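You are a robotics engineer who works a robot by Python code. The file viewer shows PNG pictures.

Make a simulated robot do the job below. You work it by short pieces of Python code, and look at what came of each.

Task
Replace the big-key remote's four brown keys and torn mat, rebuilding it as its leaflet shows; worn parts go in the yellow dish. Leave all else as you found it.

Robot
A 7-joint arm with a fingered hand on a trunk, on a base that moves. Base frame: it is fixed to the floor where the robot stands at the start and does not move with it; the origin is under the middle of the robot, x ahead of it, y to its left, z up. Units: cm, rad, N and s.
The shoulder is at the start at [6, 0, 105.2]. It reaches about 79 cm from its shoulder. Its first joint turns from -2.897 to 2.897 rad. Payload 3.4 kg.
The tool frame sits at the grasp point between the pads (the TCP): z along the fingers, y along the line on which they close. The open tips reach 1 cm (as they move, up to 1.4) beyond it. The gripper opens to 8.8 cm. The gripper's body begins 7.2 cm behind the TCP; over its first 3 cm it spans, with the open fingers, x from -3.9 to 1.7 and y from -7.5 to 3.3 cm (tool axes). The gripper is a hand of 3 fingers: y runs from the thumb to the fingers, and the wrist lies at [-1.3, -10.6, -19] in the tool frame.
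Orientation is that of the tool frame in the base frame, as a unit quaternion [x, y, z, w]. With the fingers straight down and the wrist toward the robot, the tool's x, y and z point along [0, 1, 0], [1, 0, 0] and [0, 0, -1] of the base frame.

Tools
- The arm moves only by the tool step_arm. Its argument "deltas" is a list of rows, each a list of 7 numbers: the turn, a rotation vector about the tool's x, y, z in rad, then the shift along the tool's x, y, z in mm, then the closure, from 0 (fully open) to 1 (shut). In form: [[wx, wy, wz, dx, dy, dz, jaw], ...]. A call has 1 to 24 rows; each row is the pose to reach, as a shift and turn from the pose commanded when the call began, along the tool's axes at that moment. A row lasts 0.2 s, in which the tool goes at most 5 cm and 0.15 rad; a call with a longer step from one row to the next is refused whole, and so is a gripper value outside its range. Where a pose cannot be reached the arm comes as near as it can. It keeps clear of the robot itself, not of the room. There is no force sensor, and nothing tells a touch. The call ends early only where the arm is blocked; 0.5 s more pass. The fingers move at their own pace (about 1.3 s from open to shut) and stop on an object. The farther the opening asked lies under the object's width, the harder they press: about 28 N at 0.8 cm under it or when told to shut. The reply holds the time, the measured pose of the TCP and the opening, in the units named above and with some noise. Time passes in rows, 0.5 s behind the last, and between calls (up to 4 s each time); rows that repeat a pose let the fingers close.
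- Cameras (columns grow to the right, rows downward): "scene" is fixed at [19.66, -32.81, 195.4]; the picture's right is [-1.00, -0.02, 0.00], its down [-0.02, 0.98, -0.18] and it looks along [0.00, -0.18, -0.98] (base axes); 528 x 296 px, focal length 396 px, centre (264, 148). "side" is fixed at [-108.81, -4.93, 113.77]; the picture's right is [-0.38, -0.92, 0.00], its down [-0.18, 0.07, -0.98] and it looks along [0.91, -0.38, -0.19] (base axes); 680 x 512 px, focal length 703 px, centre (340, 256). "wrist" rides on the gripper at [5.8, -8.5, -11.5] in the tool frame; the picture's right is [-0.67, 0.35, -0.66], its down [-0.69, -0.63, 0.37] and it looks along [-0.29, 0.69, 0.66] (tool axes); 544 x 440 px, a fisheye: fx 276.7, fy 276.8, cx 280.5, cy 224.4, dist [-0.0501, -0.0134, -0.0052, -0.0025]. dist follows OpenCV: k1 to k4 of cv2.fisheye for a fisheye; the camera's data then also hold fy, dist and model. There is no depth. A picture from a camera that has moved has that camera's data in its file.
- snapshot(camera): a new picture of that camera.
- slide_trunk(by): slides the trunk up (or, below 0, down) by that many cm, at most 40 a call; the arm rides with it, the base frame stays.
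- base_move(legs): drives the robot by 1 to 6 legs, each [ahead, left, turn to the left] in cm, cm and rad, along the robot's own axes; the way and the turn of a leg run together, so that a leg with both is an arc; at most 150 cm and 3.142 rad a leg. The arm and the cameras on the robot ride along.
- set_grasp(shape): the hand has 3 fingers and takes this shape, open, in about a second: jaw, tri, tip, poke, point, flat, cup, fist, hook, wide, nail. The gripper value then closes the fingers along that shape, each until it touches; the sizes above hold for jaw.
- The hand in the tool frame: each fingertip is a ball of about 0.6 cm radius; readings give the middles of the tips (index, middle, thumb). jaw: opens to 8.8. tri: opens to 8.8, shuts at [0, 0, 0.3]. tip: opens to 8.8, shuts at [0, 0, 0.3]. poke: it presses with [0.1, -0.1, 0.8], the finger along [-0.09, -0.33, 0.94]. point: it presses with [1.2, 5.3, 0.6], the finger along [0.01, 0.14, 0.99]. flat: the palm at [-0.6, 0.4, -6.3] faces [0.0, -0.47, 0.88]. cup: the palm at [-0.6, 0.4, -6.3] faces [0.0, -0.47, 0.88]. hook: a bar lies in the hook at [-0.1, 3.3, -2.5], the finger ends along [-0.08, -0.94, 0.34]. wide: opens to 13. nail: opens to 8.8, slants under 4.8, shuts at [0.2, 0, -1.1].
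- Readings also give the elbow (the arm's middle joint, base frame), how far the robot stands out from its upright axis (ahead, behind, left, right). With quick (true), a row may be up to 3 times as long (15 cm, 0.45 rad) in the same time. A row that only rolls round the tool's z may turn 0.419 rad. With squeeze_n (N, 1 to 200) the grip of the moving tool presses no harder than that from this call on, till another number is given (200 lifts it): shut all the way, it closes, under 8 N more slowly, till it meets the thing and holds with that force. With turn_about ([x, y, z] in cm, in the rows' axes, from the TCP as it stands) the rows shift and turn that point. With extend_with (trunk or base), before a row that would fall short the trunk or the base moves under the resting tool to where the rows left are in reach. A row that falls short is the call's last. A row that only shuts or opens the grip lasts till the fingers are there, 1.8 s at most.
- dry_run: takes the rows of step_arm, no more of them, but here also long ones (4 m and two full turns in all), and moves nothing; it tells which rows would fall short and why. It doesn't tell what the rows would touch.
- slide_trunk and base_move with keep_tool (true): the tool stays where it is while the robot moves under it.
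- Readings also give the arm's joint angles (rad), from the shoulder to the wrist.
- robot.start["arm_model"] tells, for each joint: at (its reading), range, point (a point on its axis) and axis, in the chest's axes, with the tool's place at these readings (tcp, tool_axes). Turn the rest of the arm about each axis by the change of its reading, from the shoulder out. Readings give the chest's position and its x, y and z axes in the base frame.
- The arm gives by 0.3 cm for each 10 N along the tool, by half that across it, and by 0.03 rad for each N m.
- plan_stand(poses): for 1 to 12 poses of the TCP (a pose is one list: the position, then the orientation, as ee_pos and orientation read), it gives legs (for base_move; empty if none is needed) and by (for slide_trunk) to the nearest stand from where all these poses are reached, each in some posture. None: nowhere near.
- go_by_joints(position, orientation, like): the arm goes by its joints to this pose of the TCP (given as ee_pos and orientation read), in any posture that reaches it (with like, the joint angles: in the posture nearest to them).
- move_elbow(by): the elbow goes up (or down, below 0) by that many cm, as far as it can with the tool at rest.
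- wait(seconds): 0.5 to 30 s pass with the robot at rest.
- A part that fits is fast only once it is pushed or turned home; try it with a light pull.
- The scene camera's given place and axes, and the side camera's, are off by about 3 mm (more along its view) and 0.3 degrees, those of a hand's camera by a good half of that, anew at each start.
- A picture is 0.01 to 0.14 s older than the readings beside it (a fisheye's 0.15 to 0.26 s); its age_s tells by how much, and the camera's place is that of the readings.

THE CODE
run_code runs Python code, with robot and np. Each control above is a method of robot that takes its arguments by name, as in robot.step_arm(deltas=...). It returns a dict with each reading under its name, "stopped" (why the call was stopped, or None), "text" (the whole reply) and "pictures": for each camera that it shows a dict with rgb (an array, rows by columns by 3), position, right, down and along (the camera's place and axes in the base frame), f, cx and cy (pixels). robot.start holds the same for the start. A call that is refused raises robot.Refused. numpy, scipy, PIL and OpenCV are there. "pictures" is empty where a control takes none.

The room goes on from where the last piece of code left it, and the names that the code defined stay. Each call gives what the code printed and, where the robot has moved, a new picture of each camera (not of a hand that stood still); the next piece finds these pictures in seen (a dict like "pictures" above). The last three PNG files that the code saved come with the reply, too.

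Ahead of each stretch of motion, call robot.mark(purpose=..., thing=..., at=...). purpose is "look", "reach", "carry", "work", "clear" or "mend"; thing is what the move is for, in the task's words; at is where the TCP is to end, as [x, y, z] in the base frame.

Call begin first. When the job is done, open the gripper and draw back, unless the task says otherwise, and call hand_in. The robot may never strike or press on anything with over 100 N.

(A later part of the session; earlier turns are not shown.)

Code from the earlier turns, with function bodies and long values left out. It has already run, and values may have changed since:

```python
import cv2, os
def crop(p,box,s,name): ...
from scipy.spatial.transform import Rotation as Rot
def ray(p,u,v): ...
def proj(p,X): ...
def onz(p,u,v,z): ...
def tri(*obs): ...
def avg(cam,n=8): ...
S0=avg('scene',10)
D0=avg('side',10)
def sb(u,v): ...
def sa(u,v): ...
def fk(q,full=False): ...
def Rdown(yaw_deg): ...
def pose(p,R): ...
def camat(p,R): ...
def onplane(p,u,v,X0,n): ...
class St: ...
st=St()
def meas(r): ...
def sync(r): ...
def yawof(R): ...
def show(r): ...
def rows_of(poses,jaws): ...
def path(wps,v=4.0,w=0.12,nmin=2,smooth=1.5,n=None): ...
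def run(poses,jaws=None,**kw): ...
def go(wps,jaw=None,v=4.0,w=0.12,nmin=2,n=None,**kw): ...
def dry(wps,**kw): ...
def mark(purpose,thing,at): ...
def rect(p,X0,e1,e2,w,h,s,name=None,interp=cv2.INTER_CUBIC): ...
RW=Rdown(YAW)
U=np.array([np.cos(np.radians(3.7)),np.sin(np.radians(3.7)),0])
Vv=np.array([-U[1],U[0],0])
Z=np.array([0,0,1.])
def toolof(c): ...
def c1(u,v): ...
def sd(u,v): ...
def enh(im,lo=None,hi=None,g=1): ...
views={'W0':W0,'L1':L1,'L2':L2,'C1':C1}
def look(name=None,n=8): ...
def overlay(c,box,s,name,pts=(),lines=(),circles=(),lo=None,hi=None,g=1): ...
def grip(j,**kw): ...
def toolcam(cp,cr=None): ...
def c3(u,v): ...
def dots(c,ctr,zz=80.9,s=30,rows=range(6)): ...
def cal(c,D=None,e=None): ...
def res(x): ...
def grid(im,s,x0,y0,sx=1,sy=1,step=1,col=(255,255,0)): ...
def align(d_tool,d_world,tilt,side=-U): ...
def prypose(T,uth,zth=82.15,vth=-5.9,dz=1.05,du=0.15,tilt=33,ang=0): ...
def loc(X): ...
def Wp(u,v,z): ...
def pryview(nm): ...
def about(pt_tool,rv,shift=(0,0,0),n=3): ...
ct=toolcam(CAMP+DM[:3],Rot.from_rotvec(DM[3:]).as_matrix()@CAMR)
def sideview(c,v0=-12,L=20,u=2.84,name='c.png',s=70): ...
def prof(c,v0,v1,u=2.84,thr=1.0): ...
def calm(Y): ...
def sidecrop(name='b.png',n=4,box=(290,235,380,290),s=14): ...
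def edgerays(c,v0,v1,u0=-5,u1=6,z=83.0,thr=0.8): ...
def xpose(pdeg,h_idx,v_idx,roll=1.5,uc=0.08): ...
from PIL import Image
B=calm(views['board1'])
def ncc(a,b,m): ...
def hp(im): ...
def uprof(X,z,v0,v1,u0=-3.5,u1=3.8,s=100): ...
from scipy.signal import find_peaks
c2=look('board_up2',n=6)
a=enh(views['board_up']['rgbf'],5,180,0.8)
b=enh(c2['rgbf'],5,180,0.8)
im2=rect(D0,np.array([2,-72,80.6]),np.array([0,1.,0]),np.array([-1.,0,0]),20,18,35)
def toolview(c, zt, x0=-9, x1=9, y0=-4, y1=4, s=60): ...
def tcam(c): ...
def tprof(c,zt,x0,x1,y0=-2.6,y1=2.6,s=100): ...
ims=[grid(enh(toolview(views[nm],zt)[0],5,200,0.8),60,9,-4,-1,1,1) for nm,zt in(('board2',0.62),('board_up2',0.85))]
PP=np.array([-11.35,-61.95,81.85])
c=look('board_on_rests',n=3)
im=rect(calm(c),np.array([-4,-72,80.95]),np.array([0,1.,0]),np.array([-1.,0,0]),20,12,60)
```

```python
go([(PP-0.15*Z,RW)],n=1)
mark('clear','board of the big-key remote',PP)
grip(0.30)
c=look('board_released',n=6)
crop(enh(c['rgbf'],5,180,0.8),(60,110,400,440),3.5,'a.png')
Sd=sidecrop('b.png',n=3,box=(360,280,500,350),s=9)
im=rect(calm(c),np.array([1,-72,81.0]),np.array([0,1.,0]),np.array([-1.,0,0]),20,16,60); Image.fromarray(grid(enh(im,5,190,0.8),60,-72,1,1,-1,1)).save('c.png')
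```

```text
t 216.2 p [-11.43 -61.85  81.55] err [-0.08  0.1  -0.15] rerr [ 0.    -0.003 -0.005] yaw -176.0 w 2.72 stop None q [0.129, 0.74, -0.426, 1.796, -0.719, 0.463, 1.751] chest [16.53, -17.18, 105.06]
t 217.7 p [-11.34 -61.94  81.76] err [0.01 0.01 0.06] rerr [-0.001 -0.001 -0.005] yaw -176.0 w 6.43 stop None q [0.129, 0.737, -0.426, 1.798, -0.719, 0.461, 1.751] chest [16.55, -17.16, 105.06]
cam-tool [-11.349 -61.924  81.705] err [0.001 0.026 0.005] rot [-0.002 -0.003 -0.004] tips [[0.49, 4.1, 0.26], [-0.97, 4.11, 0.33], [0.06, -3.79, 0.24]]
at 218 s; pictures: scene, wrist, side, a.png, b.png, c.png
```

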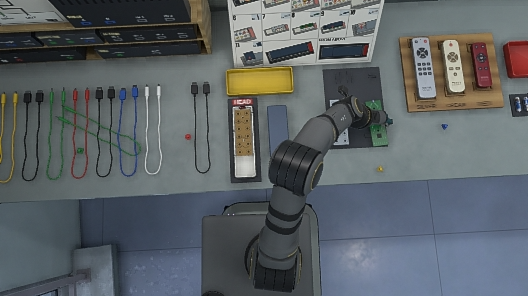

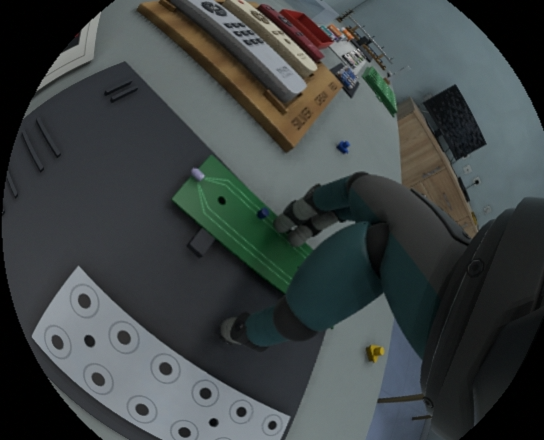

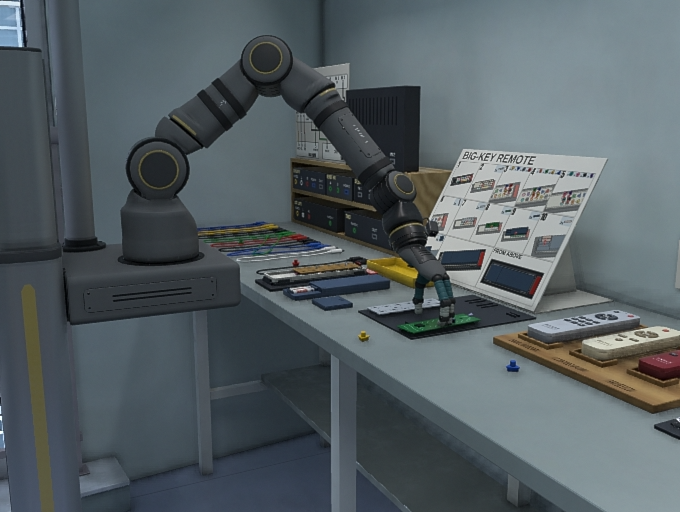

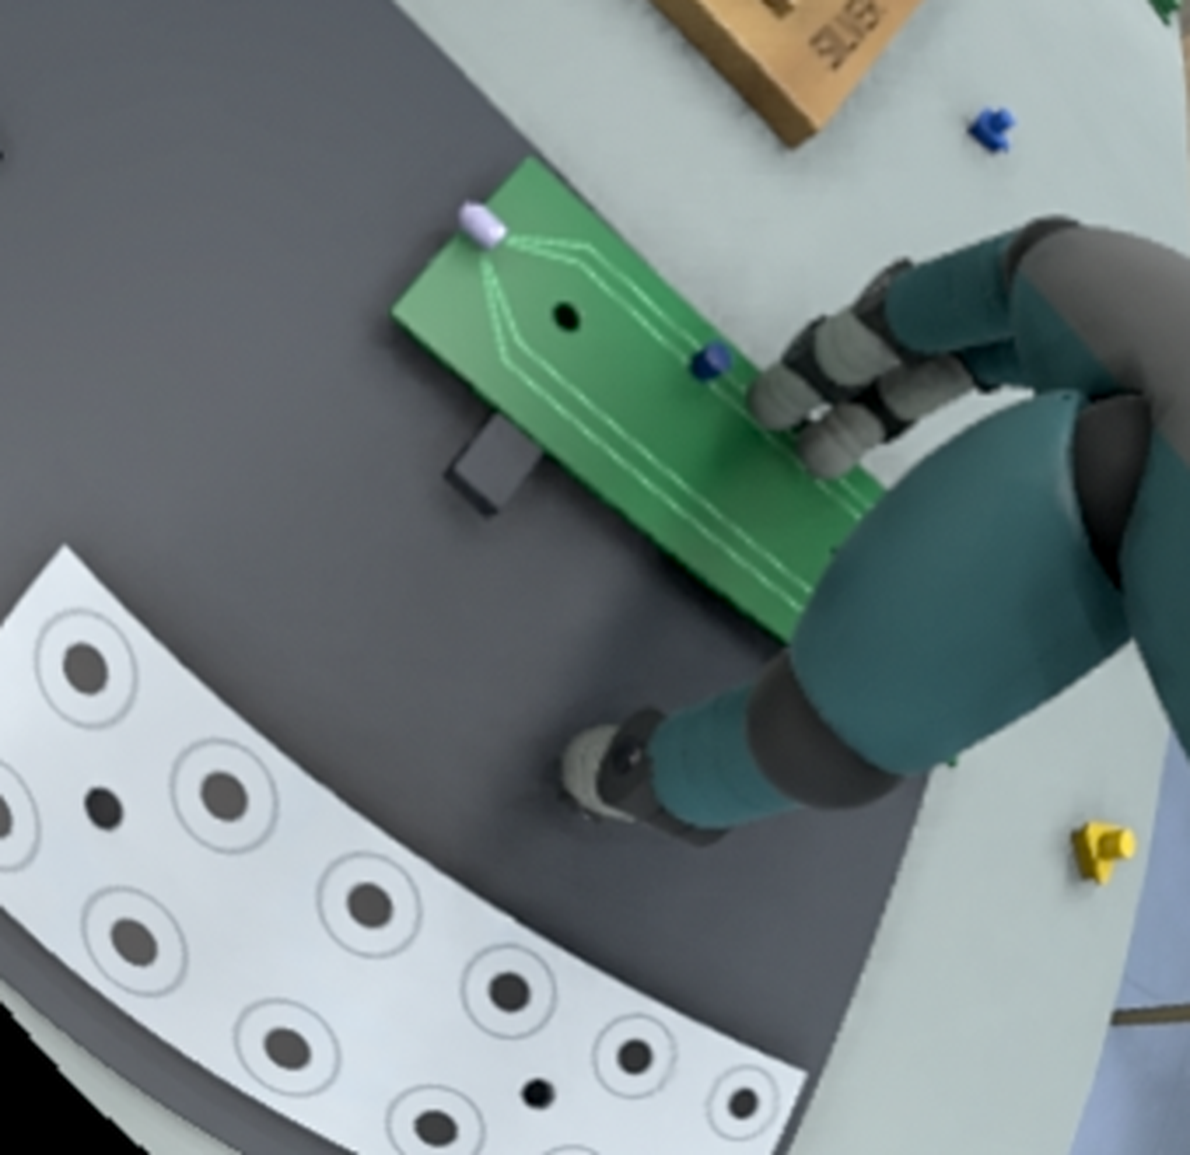

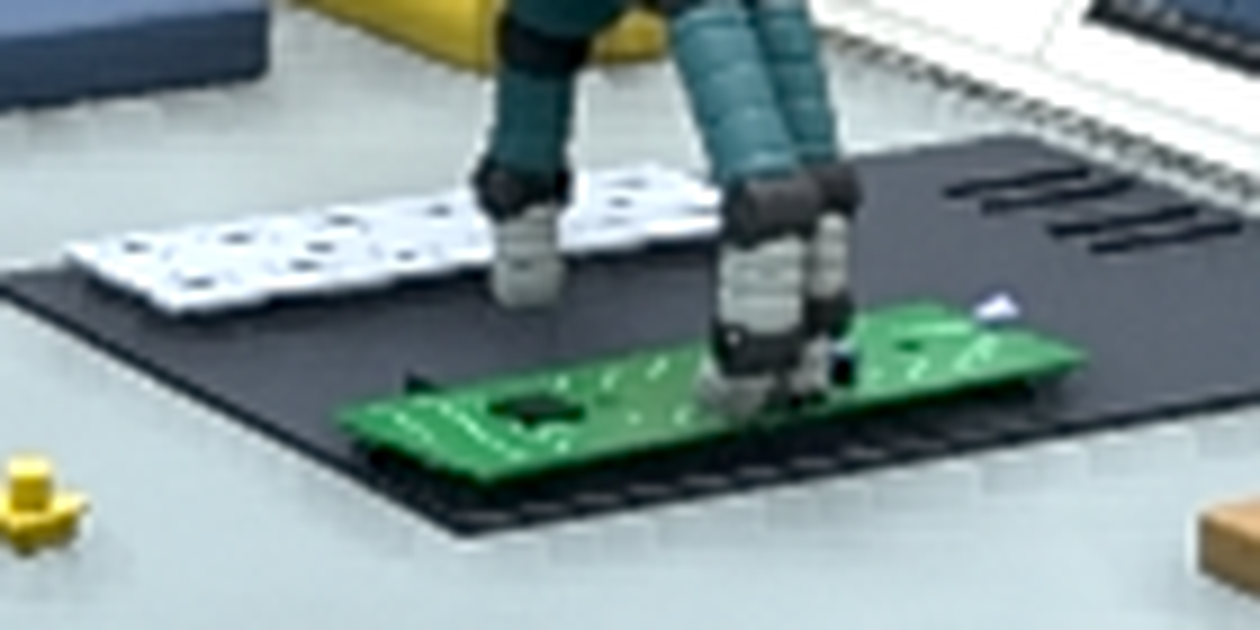

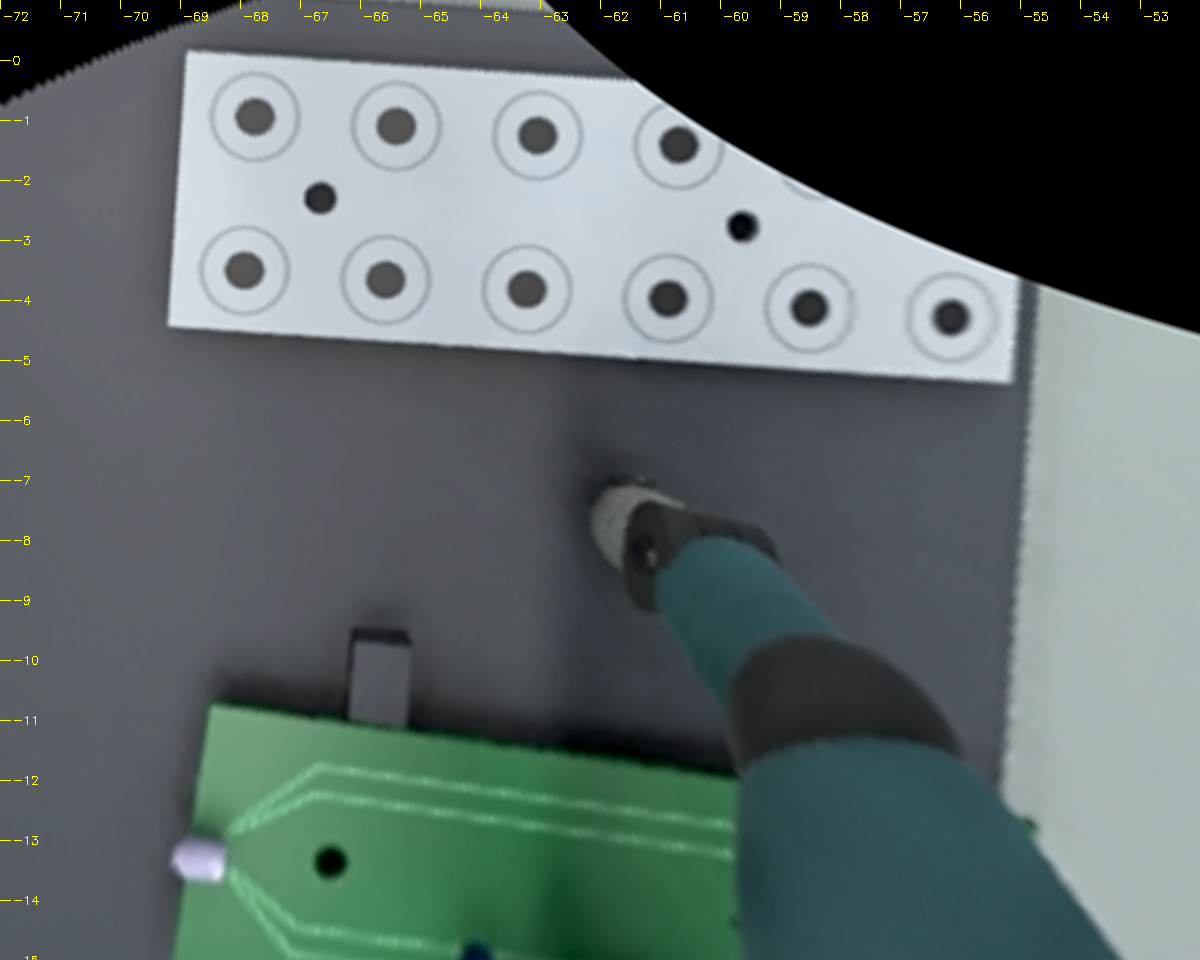

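```python
from scipy.optimize import least_squares
from scipy.ndimage import map_coordinates
# board texture from view B ; board frame: a (across,+U), b (toward tail), n up ; origin = middle of top
Bo=Wp(0.265,-2.52,82.88); 
def Rz(d): return Rot.from_euler('z',d,degrees=True).as_matrix()
Rb0=np.stack([U,Vv,Z],1)@Rz(0.2)
sB=40
TB=rect(B,Bo-3*Rb0[:,0]-7.5*Rb0[:,1],Rb0[:,0],Rb0[:,1],6,15,sB)
Image.fromarray(grid(enh(np.ascontiguousarray(TB.transpose(1,0,2)),5,200,0.8).repeat(2,0).repeat(2,1),80,-7.5,-3,1,1,1)).save('a.png')
c=views['board_released']
crop(enh(c['rgbf'],5,180,0.8),(160,145,350,335),7,'b.png')
Sd=avg('side',10); crop(enh(Sd['rgbf'],10,160,0.8),(390,305,490,345),14,'c.png')
```

```text
at 218 s; pictures: a.png, b.png, c.png
```

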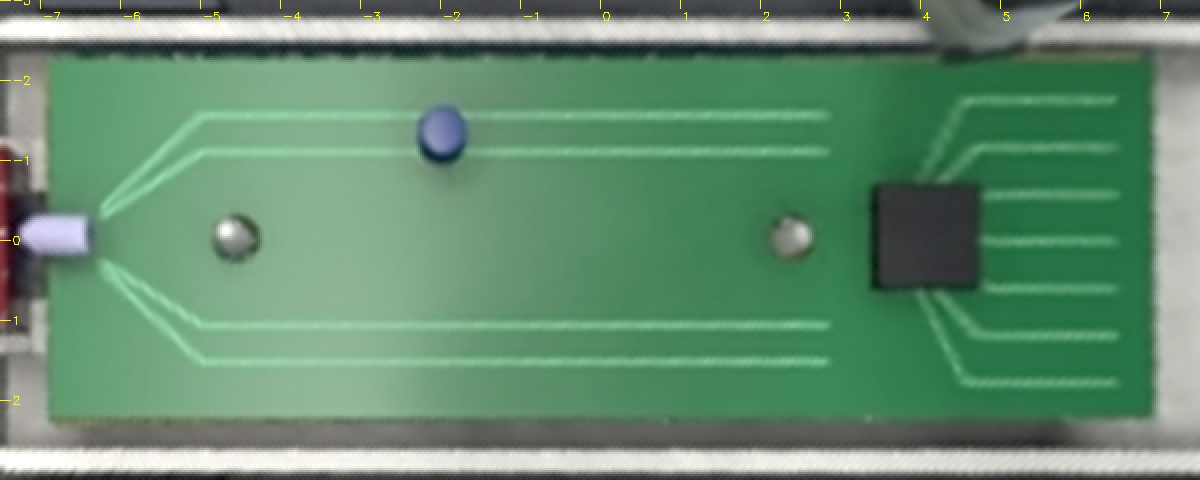

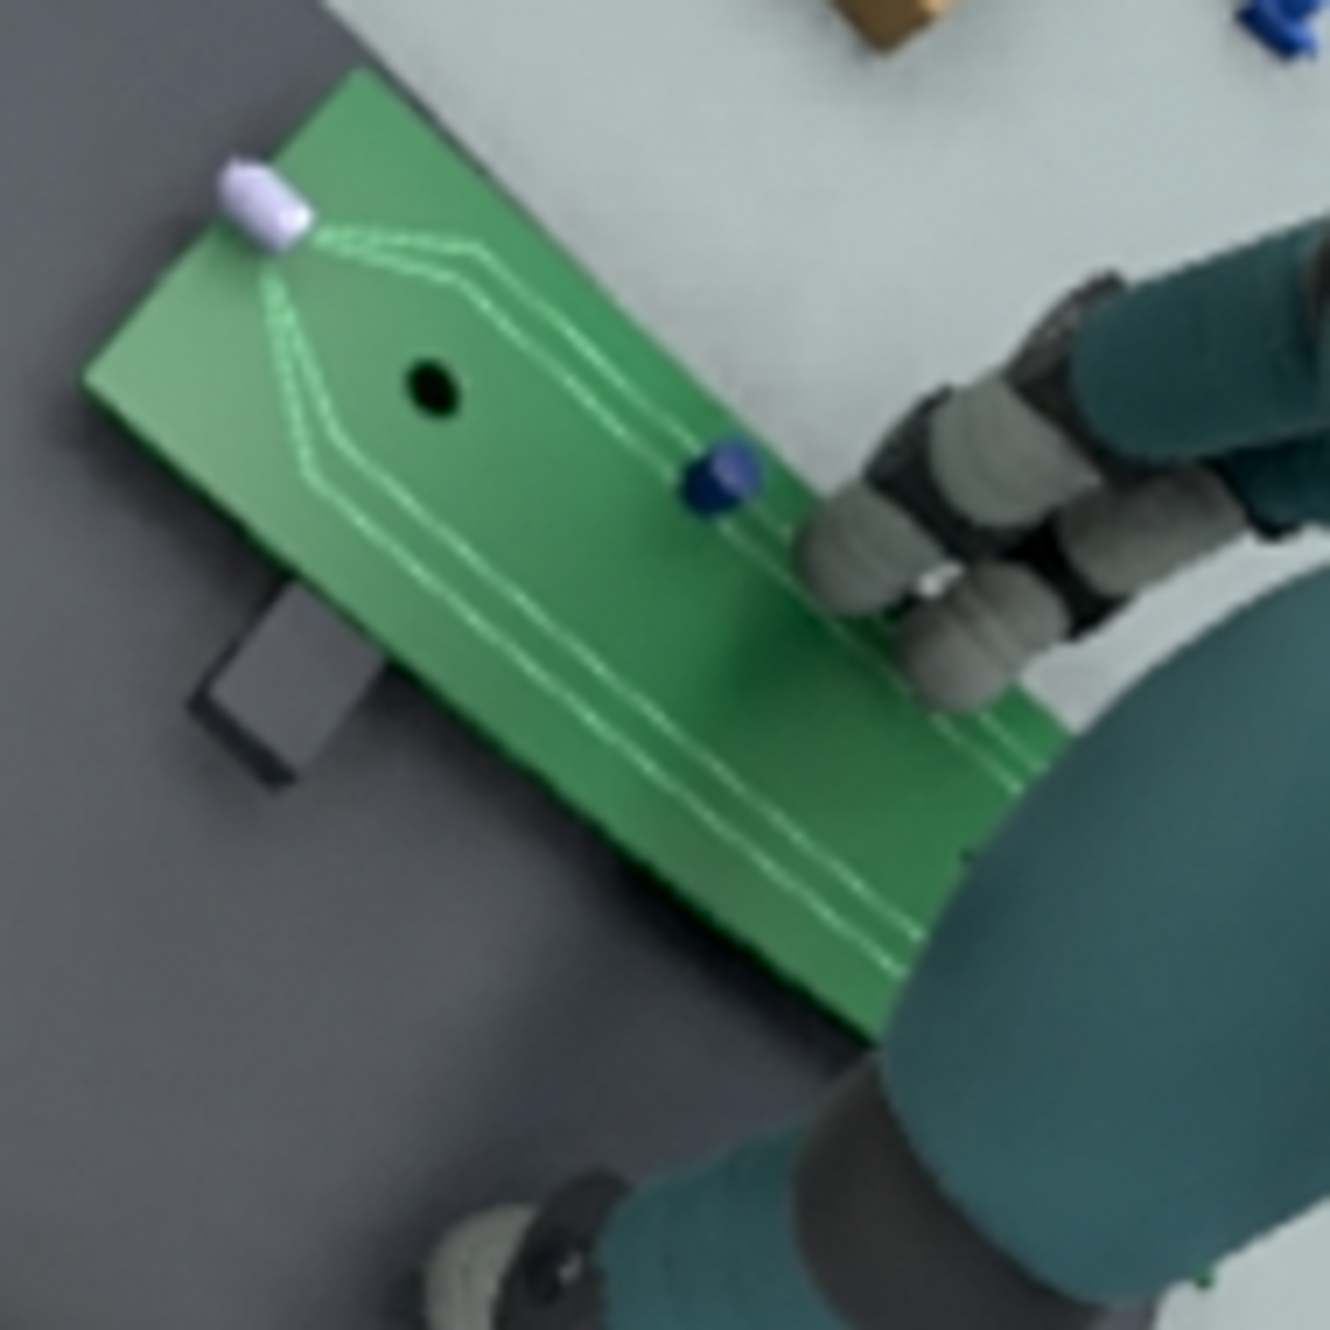

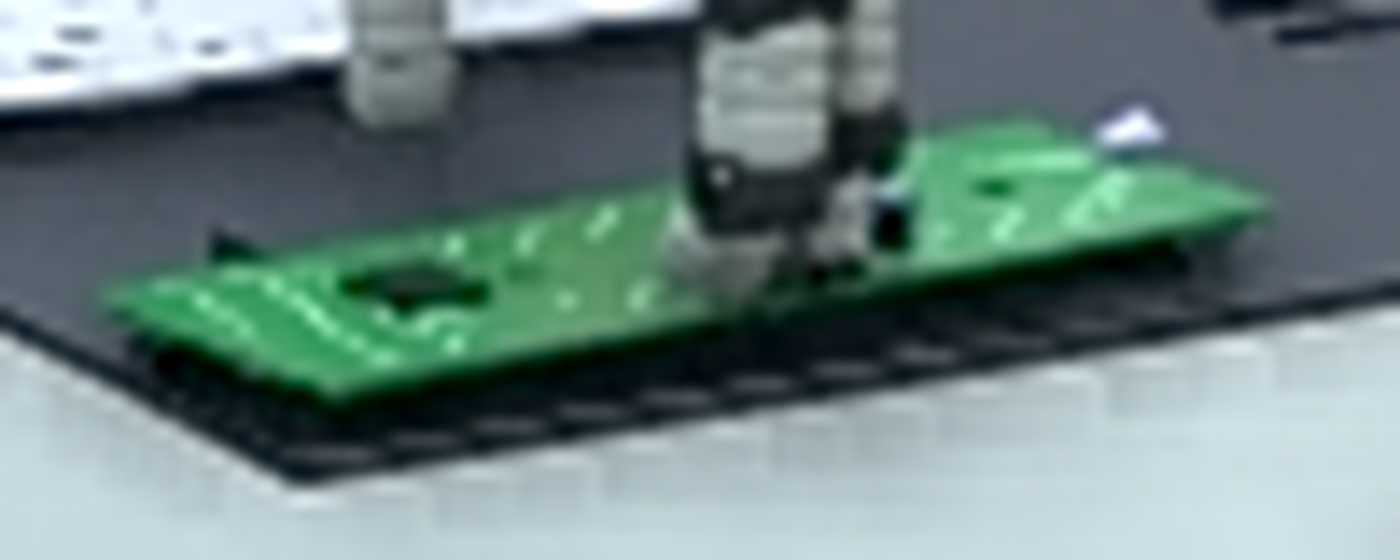

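```python
def samp(img,uv): 
    return map_coordinates(img,[uv[...,1],uv[...,0]],order=3,mode='nearest')
def seg(p,q,step=0.3,trim=0.25):
    p=np.array(p,float);q=np.array(q,float);L=np.linalg.norm(q-p);d=(q-p)/L
    return [(p+d*t,np.array([-d[1],d[0]])) for t in np.arange(trim,L-trim+1e-6,step)]
BW,BL=2.245,6.9
bf=[]
for sg in(1,-1):
    bf+=[(x,n,'ridge') for x,n in seg((sg*1.535,-4.97),(sg*1.535,2.87))+seg((sg*1.08,-4.95),(sg*1.08,2.87))]
    bf+=[(x,n,'ridge') for x,n in seg((sg*1.535,-4.97),(sg*0.9,-5.6),0.15,0.15)]
    for a,b0 in((1.76,4.6),(1.17,4.75),(0.585,4.9)): bf+=[(x,n,'ridge') for x,n in seg((sg*a,b0),(sg*a,6.45))]
    bf+=[(x,n,'edge') for x,n in seg((sg*0.5,-BL),(sg*BW,-BL),0.15)+seg((sg*0.0,BL),(sg*BW,BL),0.2)]
bf+=[(x,n,'edge') for x,n in seg((-BW,-BL),(-BW,BL),0.5)]
def fitplanar(c,p0,R0,feat,chan,ok=None,iters=4,rng=0.3,prior=(5,5,5,1,1,1),amp=3,verbose=True):
    p=np.array(p0,float);R=R0.copy(); G=chan(c['rgbf'])
    for it in range(iters):
        rr=rng if it<2 else 0.14; t=np.arange(-rr-0.1,rr+0.1001,0.01); obs=[]
        for x,n,kind in feat:
            X=p+(x[None]+t[:,None]*n[None])@R[:,:2].T; uv=proj(c,X)
            if uv.min()<3 or uv[:,0].max()>540 or uv[:,1].max()>436 or (ok is not None and not ok(uv)): continue
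            g=samp(G[kind],uv)
            if kind=='ridge': s=g[10:-10]-(g[:-20]+g[20:])/2
            else: s=np.abs(g[16:-4]-g[4:-16])
            k=s.argmax()
            if s[k]<amp or k==0 or k==len(s)-1: continue
            obs.append((x,n,ray(c,*uv[k+10])))
        def res(z):
            Rn=R@Rot.from_rotvec(z[3:]).as_matrix(); pn=p+z[:3]; o=[]
            for x,n,(o0,d) in obs:
                Y=o0+d*((pn-o0)@Rn[:,2])/(d@Rn[:,2]); o.append(((Y-pn)@Rn[:,:2]-x)@n)
            return np.r_[np.array(o)/0.015,(pn-p0)/np.array(prior[:3]),Rot.from_matrix(R0.T@Rn).as_rotvec()/np.array(prior[3:])]
        so=least_squares(res,np.zeros(6),loss='cauchy',x_scale=[1,1,1,.1,.1,.1]); p=p+so.x[:3]; R=R@Rot.from_rotvec(so.x[3:]).as_matrix()
    if verbose: print('n',len(obs),'med',round(np.median(np.abs(so.fun[:-6]))*0.015,3),'sd',np.sqrt(np.diag(np.linalg.inv(so.jac.T@so.jac))).round(3))
    return p,R
def chanB(im):
    gr=im[...,1]-(im[...,0]+im[...,2])/2
    return {'ridge':cv2.GaussianBlur(im.mean(2),(0,0),0.5),'edge':cv2.GaussianBlur(gr,(0,0),0.5)}
def okB(c):
    im=cv2.GaussianBlur(c['rgbf'],(0,0),1); m=((im[...,1]>im[...,0]*1.12)&(im[...,1]>im[...,2]*1.15)).astype(np.uint8); m=cv2.dilate(m,np.ones((3,3),np.uint8))
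    return lambda uv: m[uv[:,1].round().astype(int),uv[:,0].round().astype(int)].mean()>0.35
def rep(p,R,nm=''):
    e=Rot.from_matrix(R).as_euler('ZXY',degrees=True); print(nm,'p',p.round(2),'yaw %.2f pitch(tail up) %.2f roll(+u down) %.2f'%tuple(e))
def showfit(c,p,R,feat,name,box=(100,130,400,400),s=4,extra=()):
    overlay(c,box,s,name,pts=[p+R[:,:2]@x for x,_,_ in feat[::2]]+list(extra),lo=5,hi=180,g=0.8)
for nm,p0,yw in(('board1',Bo,3.9),('board2',Wp(0.1,-2.55,82.88),3.9),('board_on_rests',np.array([-11.5,-61.8,81.15]),6.7),('board_released',np.array([-13.85,-61.9,81.05]),7.5)):
    X=calm(views[nm]); p,R=fitplanar(X,p0,Rz(yw),bf,chanB,okB(X)); rep(p,R,nm); tp,tR=X['tool']; print('   in tool',(p-tp)@tR, 'tips in board',((tp+views[nm]['tips']@tR.T-p)@R).round(2).tolist())
showfit(X,p,R,bf,'a.png')
```

```text
n 197 med 0.009 sd [0.002 0.015 0.013 0.005 0.006 0.001]
board1 p [ 25.9  -58.18  82.93] yaw 3.88 pitch(tail up) -0.43 roll(+u down) 0.10
   in tool [ 3.449 -6.308  2.919] tips in board [[-10.37, 2.97, 2.59], [-10.4, 4.43, 2.58], [-2.03, 3.47, 2.65]]
n 154 med 0.01 sd [0.013 0.006 0.018 0.004 0.003 0.002]
board2 p [ 25.67 -58.21  82.8 ] yaw 3.86 pitch(tail up) -0.12 roll(+u down) -0.06
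   in tool [0.045 0.038 0.696] tips in board [[-3.44, -0.44, 0.44], [-3.48, 0.95, 0.32], [3.52, -0.03, 0.33]]
n 134 med 0.01 sd [0.012 0.006 0.017 0.003 0.003 0.002]
board_on_rests p [-11.39 -61.99  81.22] yaw 5.97 pitch(tail up) 1.23 roll(+u down) -1.43
   in tool [0.003 0.002 0.486] tips in board [[-1.59, -0.37, 0.33], [-1.47, 1.04, 0.35], [1.88, -0.12, 0.36]]
n 120 med 0.009 sd [0.063 0.01  0.075 0.003 0.007 0.002]
board_released p [-13.91 -62.01  81.15] yaw 8.04 pitch(tail up) 0.19 roll(+u down) 1.20
   in tool [-0.099  2.562  0.585] tips in board [[-1.58, -0.48, 0.3], [-1.49, 0.98, 0.23], [6.32, -0.62, 0.47]]
at 218 s; pictures: a.png
```

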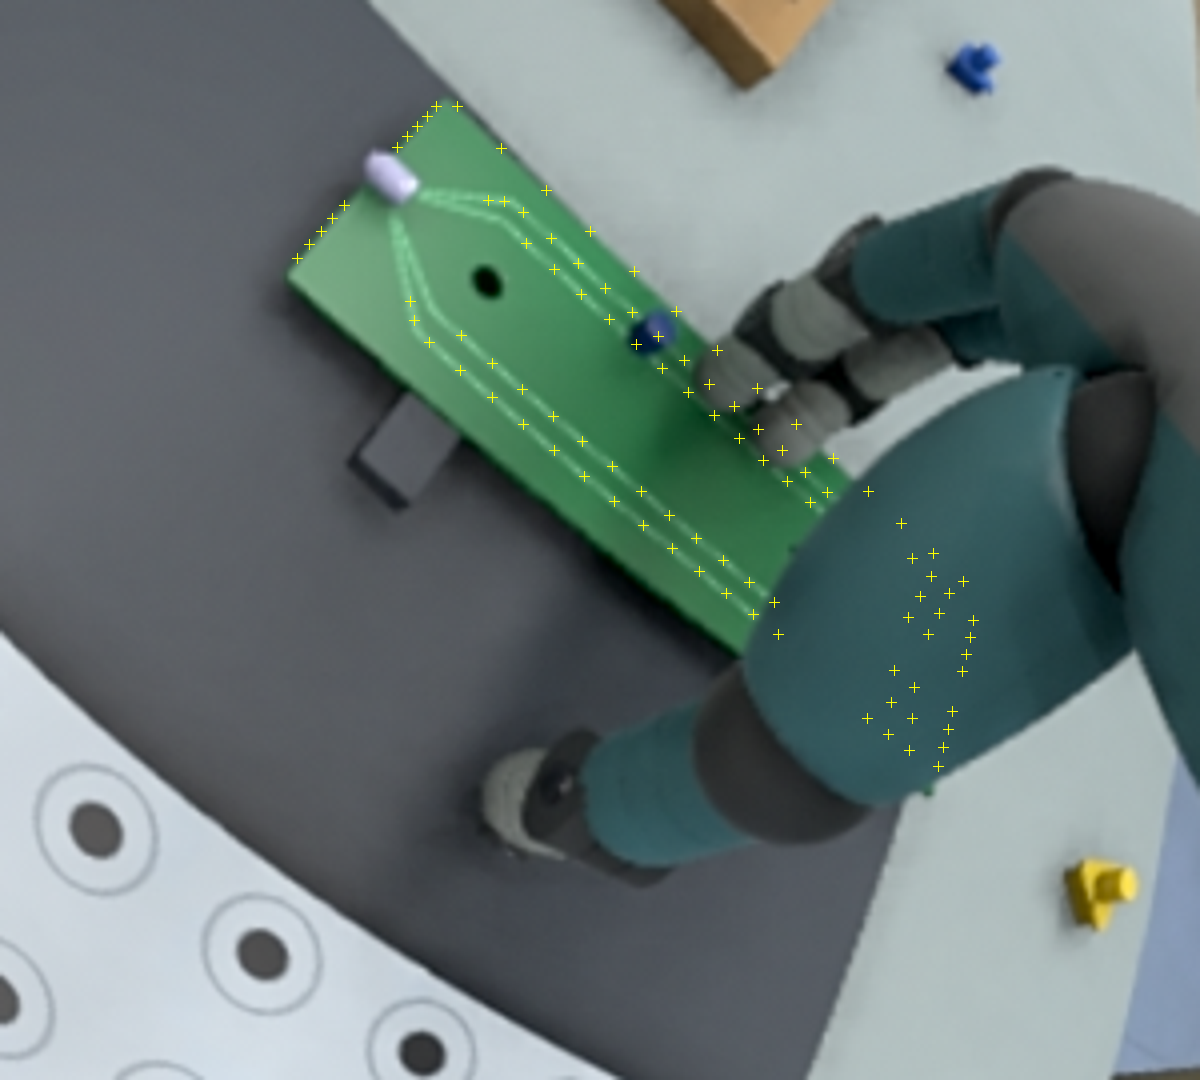

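```python
R1=Rdown(180.0)
mid_t=np.array([-0.95,2.88,0.33])
# middle ball should end at board a=-1.5,b=+0.98 with the board centre at (-10.85,-62.0)
Xm=np.array([-10.85,-62.0,0])+Rz(4)@np.array([-1.5,0.98,0]); Xm[2]=81.72-0.33
P1=Xm-R1@mid_t; print(P1)
mark('mend','board of the big-key remote',P1)
ps=path([(P1,R1)],n=6)
run(ps,list(np.linspace(0.30,0.5,7)[1:]),squeeze_n=20)
c=look('bfix1',n=3); X=calm(c); tp,tR=X['tool']
p,R=fitplanar(X,np.array([-10.85,-62.0,81.1]),Rz(4.3),bf,chanB,okB(X)); rep(p,R); print('tips in board',((tp+c['tips']@tR.T-p)@R).round(2).tolist())
showfit(X,p,R,bf,'a.png')
Sd=sidecrop('b.png',n=3,box=(360,280,500,350),s=9)
```

```text
[ -9.535 -62.077  81.72 ]
t 219.5 p [ -9.72 -62.08  81.89] err [-0.185 -0.003  0.17 ] rerr [-0.01   0.004  0.006] yaw 179.7 w 4.24 stop None q [0.066, 0.737, -0.44, 1.803, -0.691, 0.527, 1.829] chest [16.51, -17.15, 105.06]
cam-tool [ -9.79  -62.096  81.826] err [-0.255 -0.019  0.106] rot [-0.01   0.005  0.004] tips [[0.51, 2.75, 0.3], [-0.97, 3.07, 0.29], [-0.08, -2.37, 0.22]]
n 48 med 0.019 sd [0.028 0.008 0.032 0.005 0.004 0.006]
 p [-11.8  -62.08  80.52] yaw 3.18 pitch(tail up) 0.50 roll(+u down) -13.28
tips in board [[-0.47, -0.46, 1.22], [-0.7, 1.04, 1.26], [4.54, -0.17, 0.05]]
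at 220 s; pictures: scene, wrist, side, a.png, b.png
```

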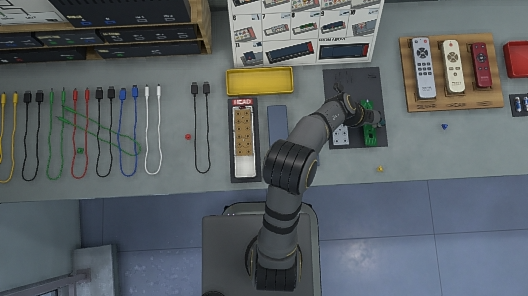

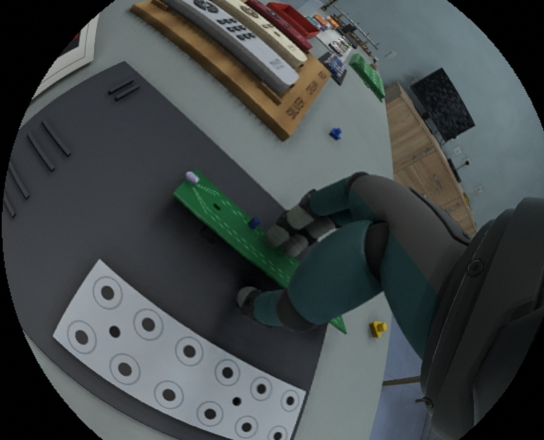

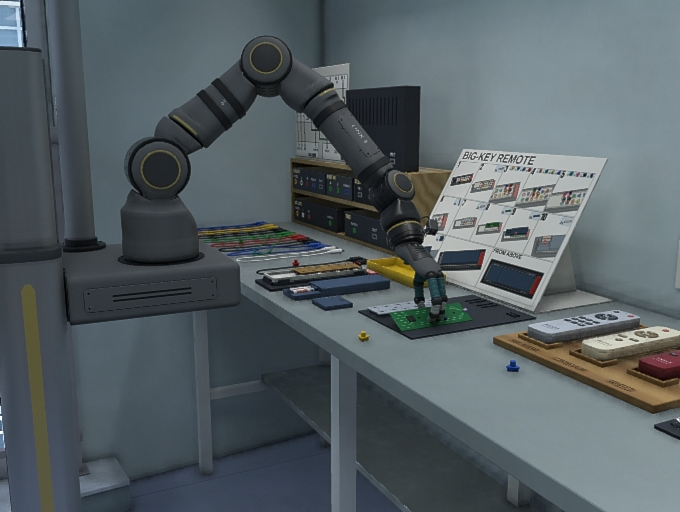

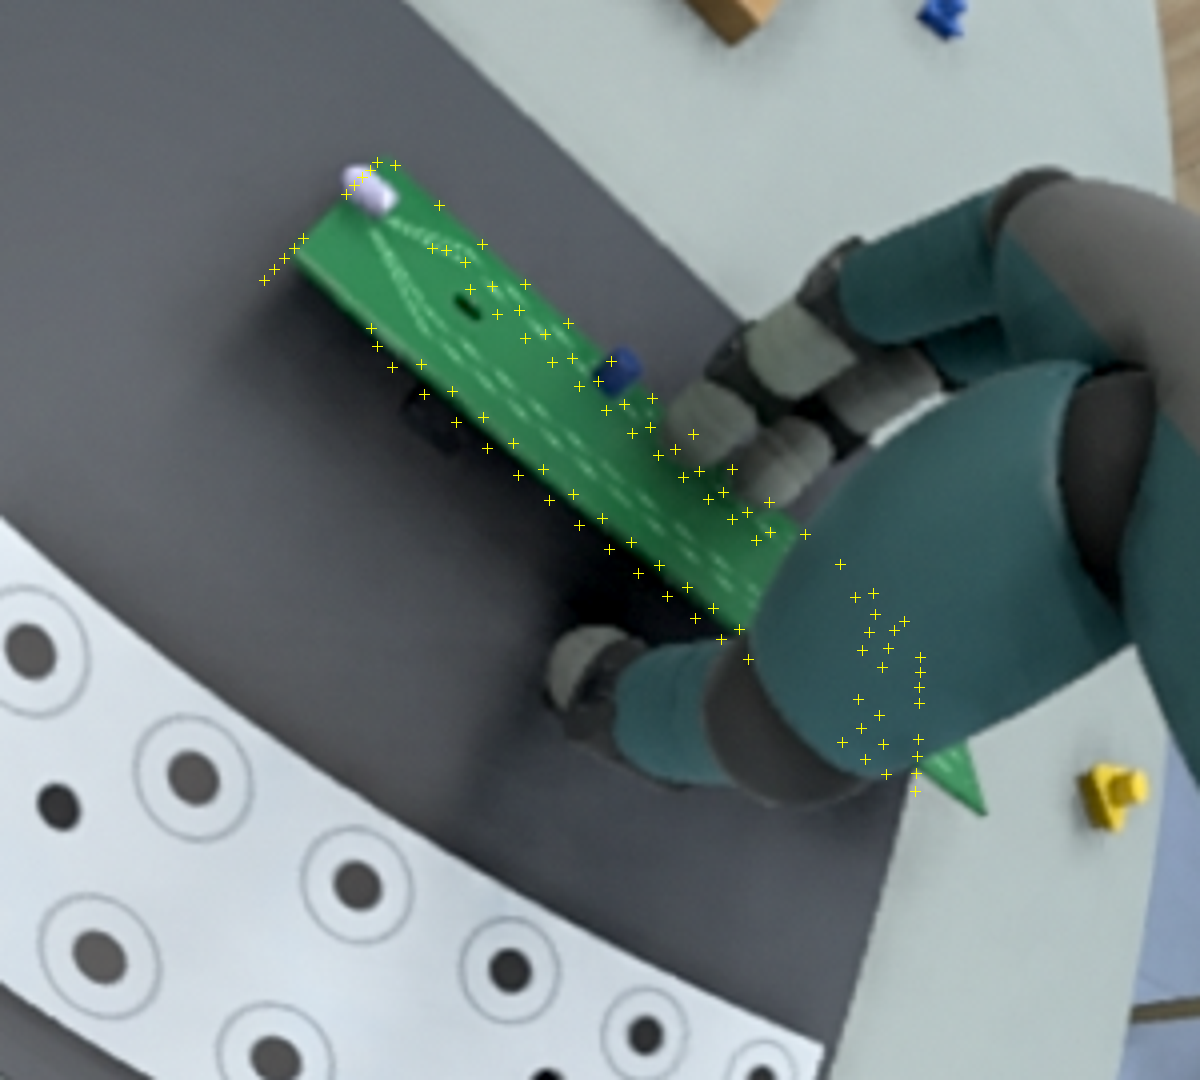

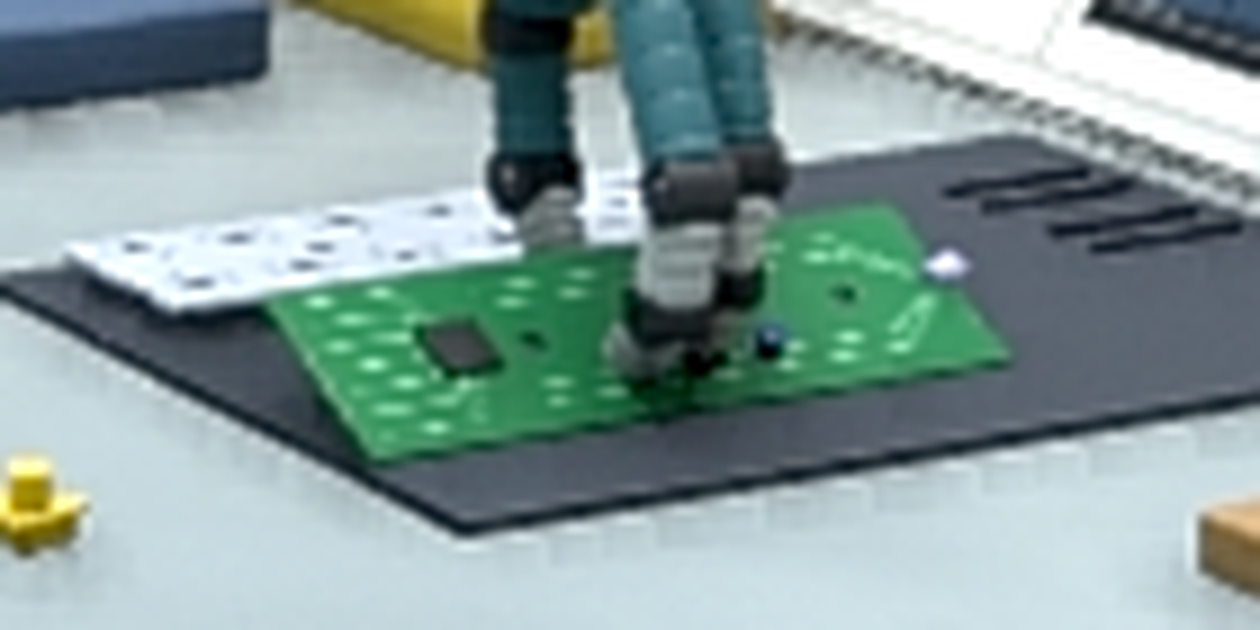

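```python
c=look('bfix1',n=8); X=calm(c); tp,tR=X['tool']
def pnp(c,obs,p0,R0):
    def res(z):
        R=R0@Rot.from_rotvec(z[3:]).as_matrix(); return np.concatenate([proj(c,p0+z[:3]+R@np.array(m,float))-uv for m,uv in obs])
    so=least_squares(res,np.zeros(6)); print('pnp rms',np.sqrt((so.fun**2).mean()).round(2)); return p0+so.x[:3],R0@Rot.from_rotvec(so.x[3:]).as_matrix()
f=lambda x,y:np.array([100+(x+.5)/4-.5,130+(y+.5)/4-.5])
p,R=pnp(X,[((BW,-BL,0),f(290,252)),((-BW,-BL,0),f(385,155)),((0,-4.57,0),f(467,307)),((BW,BL,0),f(988,815)),((1.535,-4.97,0),f(425,330))],np.array([-12,-62,81.3]),Rz(4)@Rot.from_euler('y',-25,degrees=True).as_matrix()); rep(p,R)
p,R=fitplanar(X,p,R,bf,chanB,okB(X),rng=0.2); rep(p,R); print('tips in board',((tp+c['tips']@tR.T-p)@R).round(2).tolist())
print('edges',(p+R@[BW,0,-0.16]).round(2),(p+R@[-BW,0,-0.16]).round(2))
showfit(X,p,R,bf,'a.png')
Sd=avg('side',10); crop(enh(Sd['rgbf'],10,130,0.7),(385,295,480,340),14,'c.png')
```

```text
cam-tool [ -9.79  -62.096  81.826] err [-0.255 -0.019  0.106] rot [-0.01   0.005  0.004] tips [[0.51, 2.75, 0.3], [-0.97, 3.07, 0.29], [-0.08, -2.37, 0.22]]
pnp rms 0.33
 p [-11.38 -61.99  81.7 ] yaw 4.10 pitch(tail up) -0.21 roll(+u down) -26.43
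n 68 med 0.012 sd [0.018 0.004 0.018 0.001 0.002 0.003]
 p [-11.5  -62.01  81.58] yaw 3.89 pitch(tail up) 0.02 roll(+u down) -26.99
tips in board [[-0.93, -0.51, 0.48], [-1.12, 0.99, 0.58], [3.67, -0.29, -1.83]]
edges [ -9.43 -61.87  82.46] [-13.42 -62.14  80.42]
at 220 s; pictures: a.png, c.png
```

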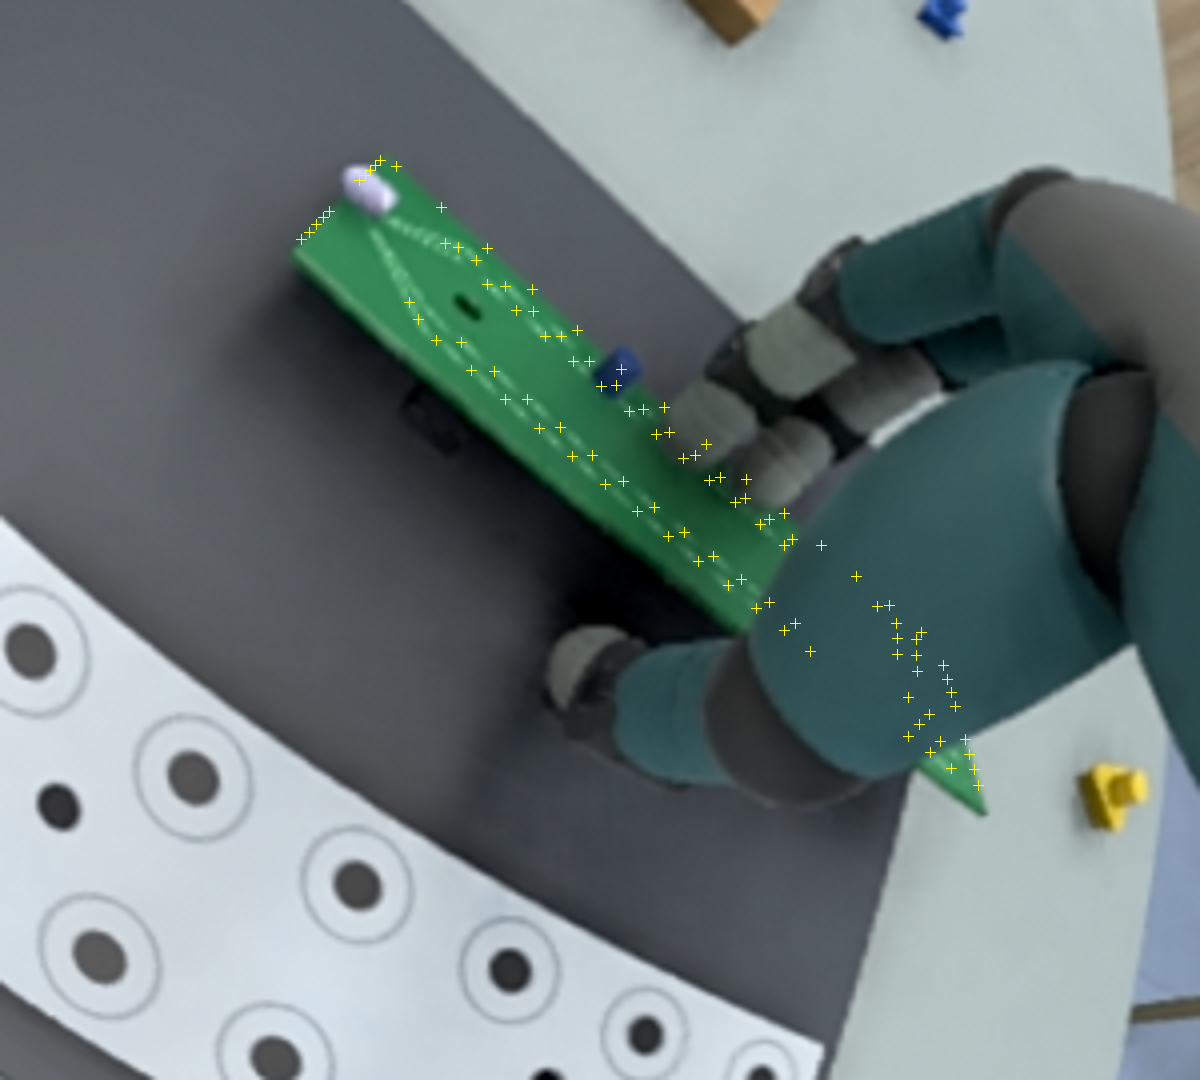

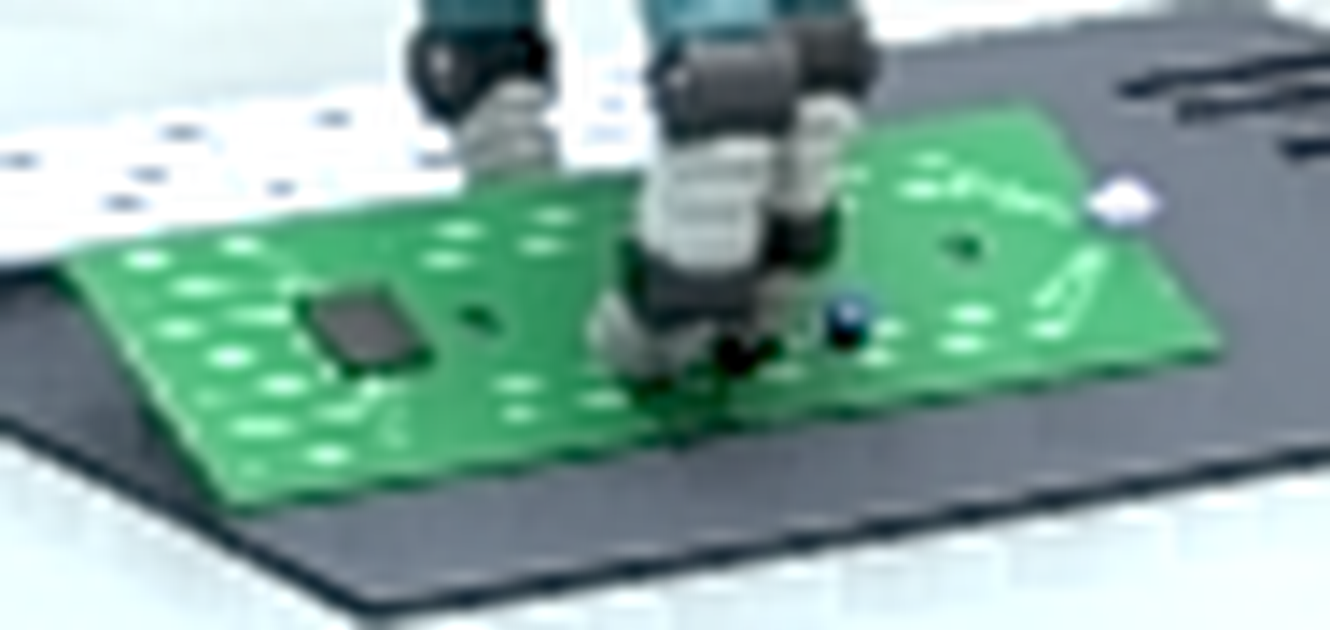

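```python
P=st.p.copy()
mark('clear','board of the big-key remote',P+np.array([-0.3,0,2.6]))
run([(P+np.array([-0.3*min(1,h/0.3),0,h]),st.R) for h in(0.15,0.35,0.6,0.95,1.6,2.6)])
c=look('bfix2',n=6); X=calm(c)
p,R=fitplanar(X,np.array([-11.3,-62.0,81.1]),Rz(4.0),bf,chanB,okB(X),rng=0.4); rep(p,R)
showfit(X,p,R,bf,'a.png')
Sd=sidecrop('b.png',n=3,box=(360,280,500,350),s=9)
```

```text
t 221.4 p [ -9.87 -62.23  84.07] err [-0.035 -0.153 -0.25 ] rerr [-0.001  0.001  0.003] yaw 179.8 w 4.31 stop None q [0.091, 0.672, -0.421, 1.799, -0.667, 0.576, 1.758] chest [16.54, -17.18, 105.06]
cam-tool [ -9.905 -62.179  84.045] err [-0.07  -0.102 -0.275] rot [-0.002  0.     0.004] tips [[0.51, 2.75, 0.3], [-0.92, 2.84, 0.38], [0.02, -2.92, 0.25]]
n 144 med 0.009 sd [0.013 0.004 0.02  0.003 0.003 0.002]
 p [-11.21 -62.1   81.13] yaw 3.97 pitch(tail up) -0.18 roll(+u down) -0.30
at 221 s; pictures: scene, wrist, side, a.png, b.png
```

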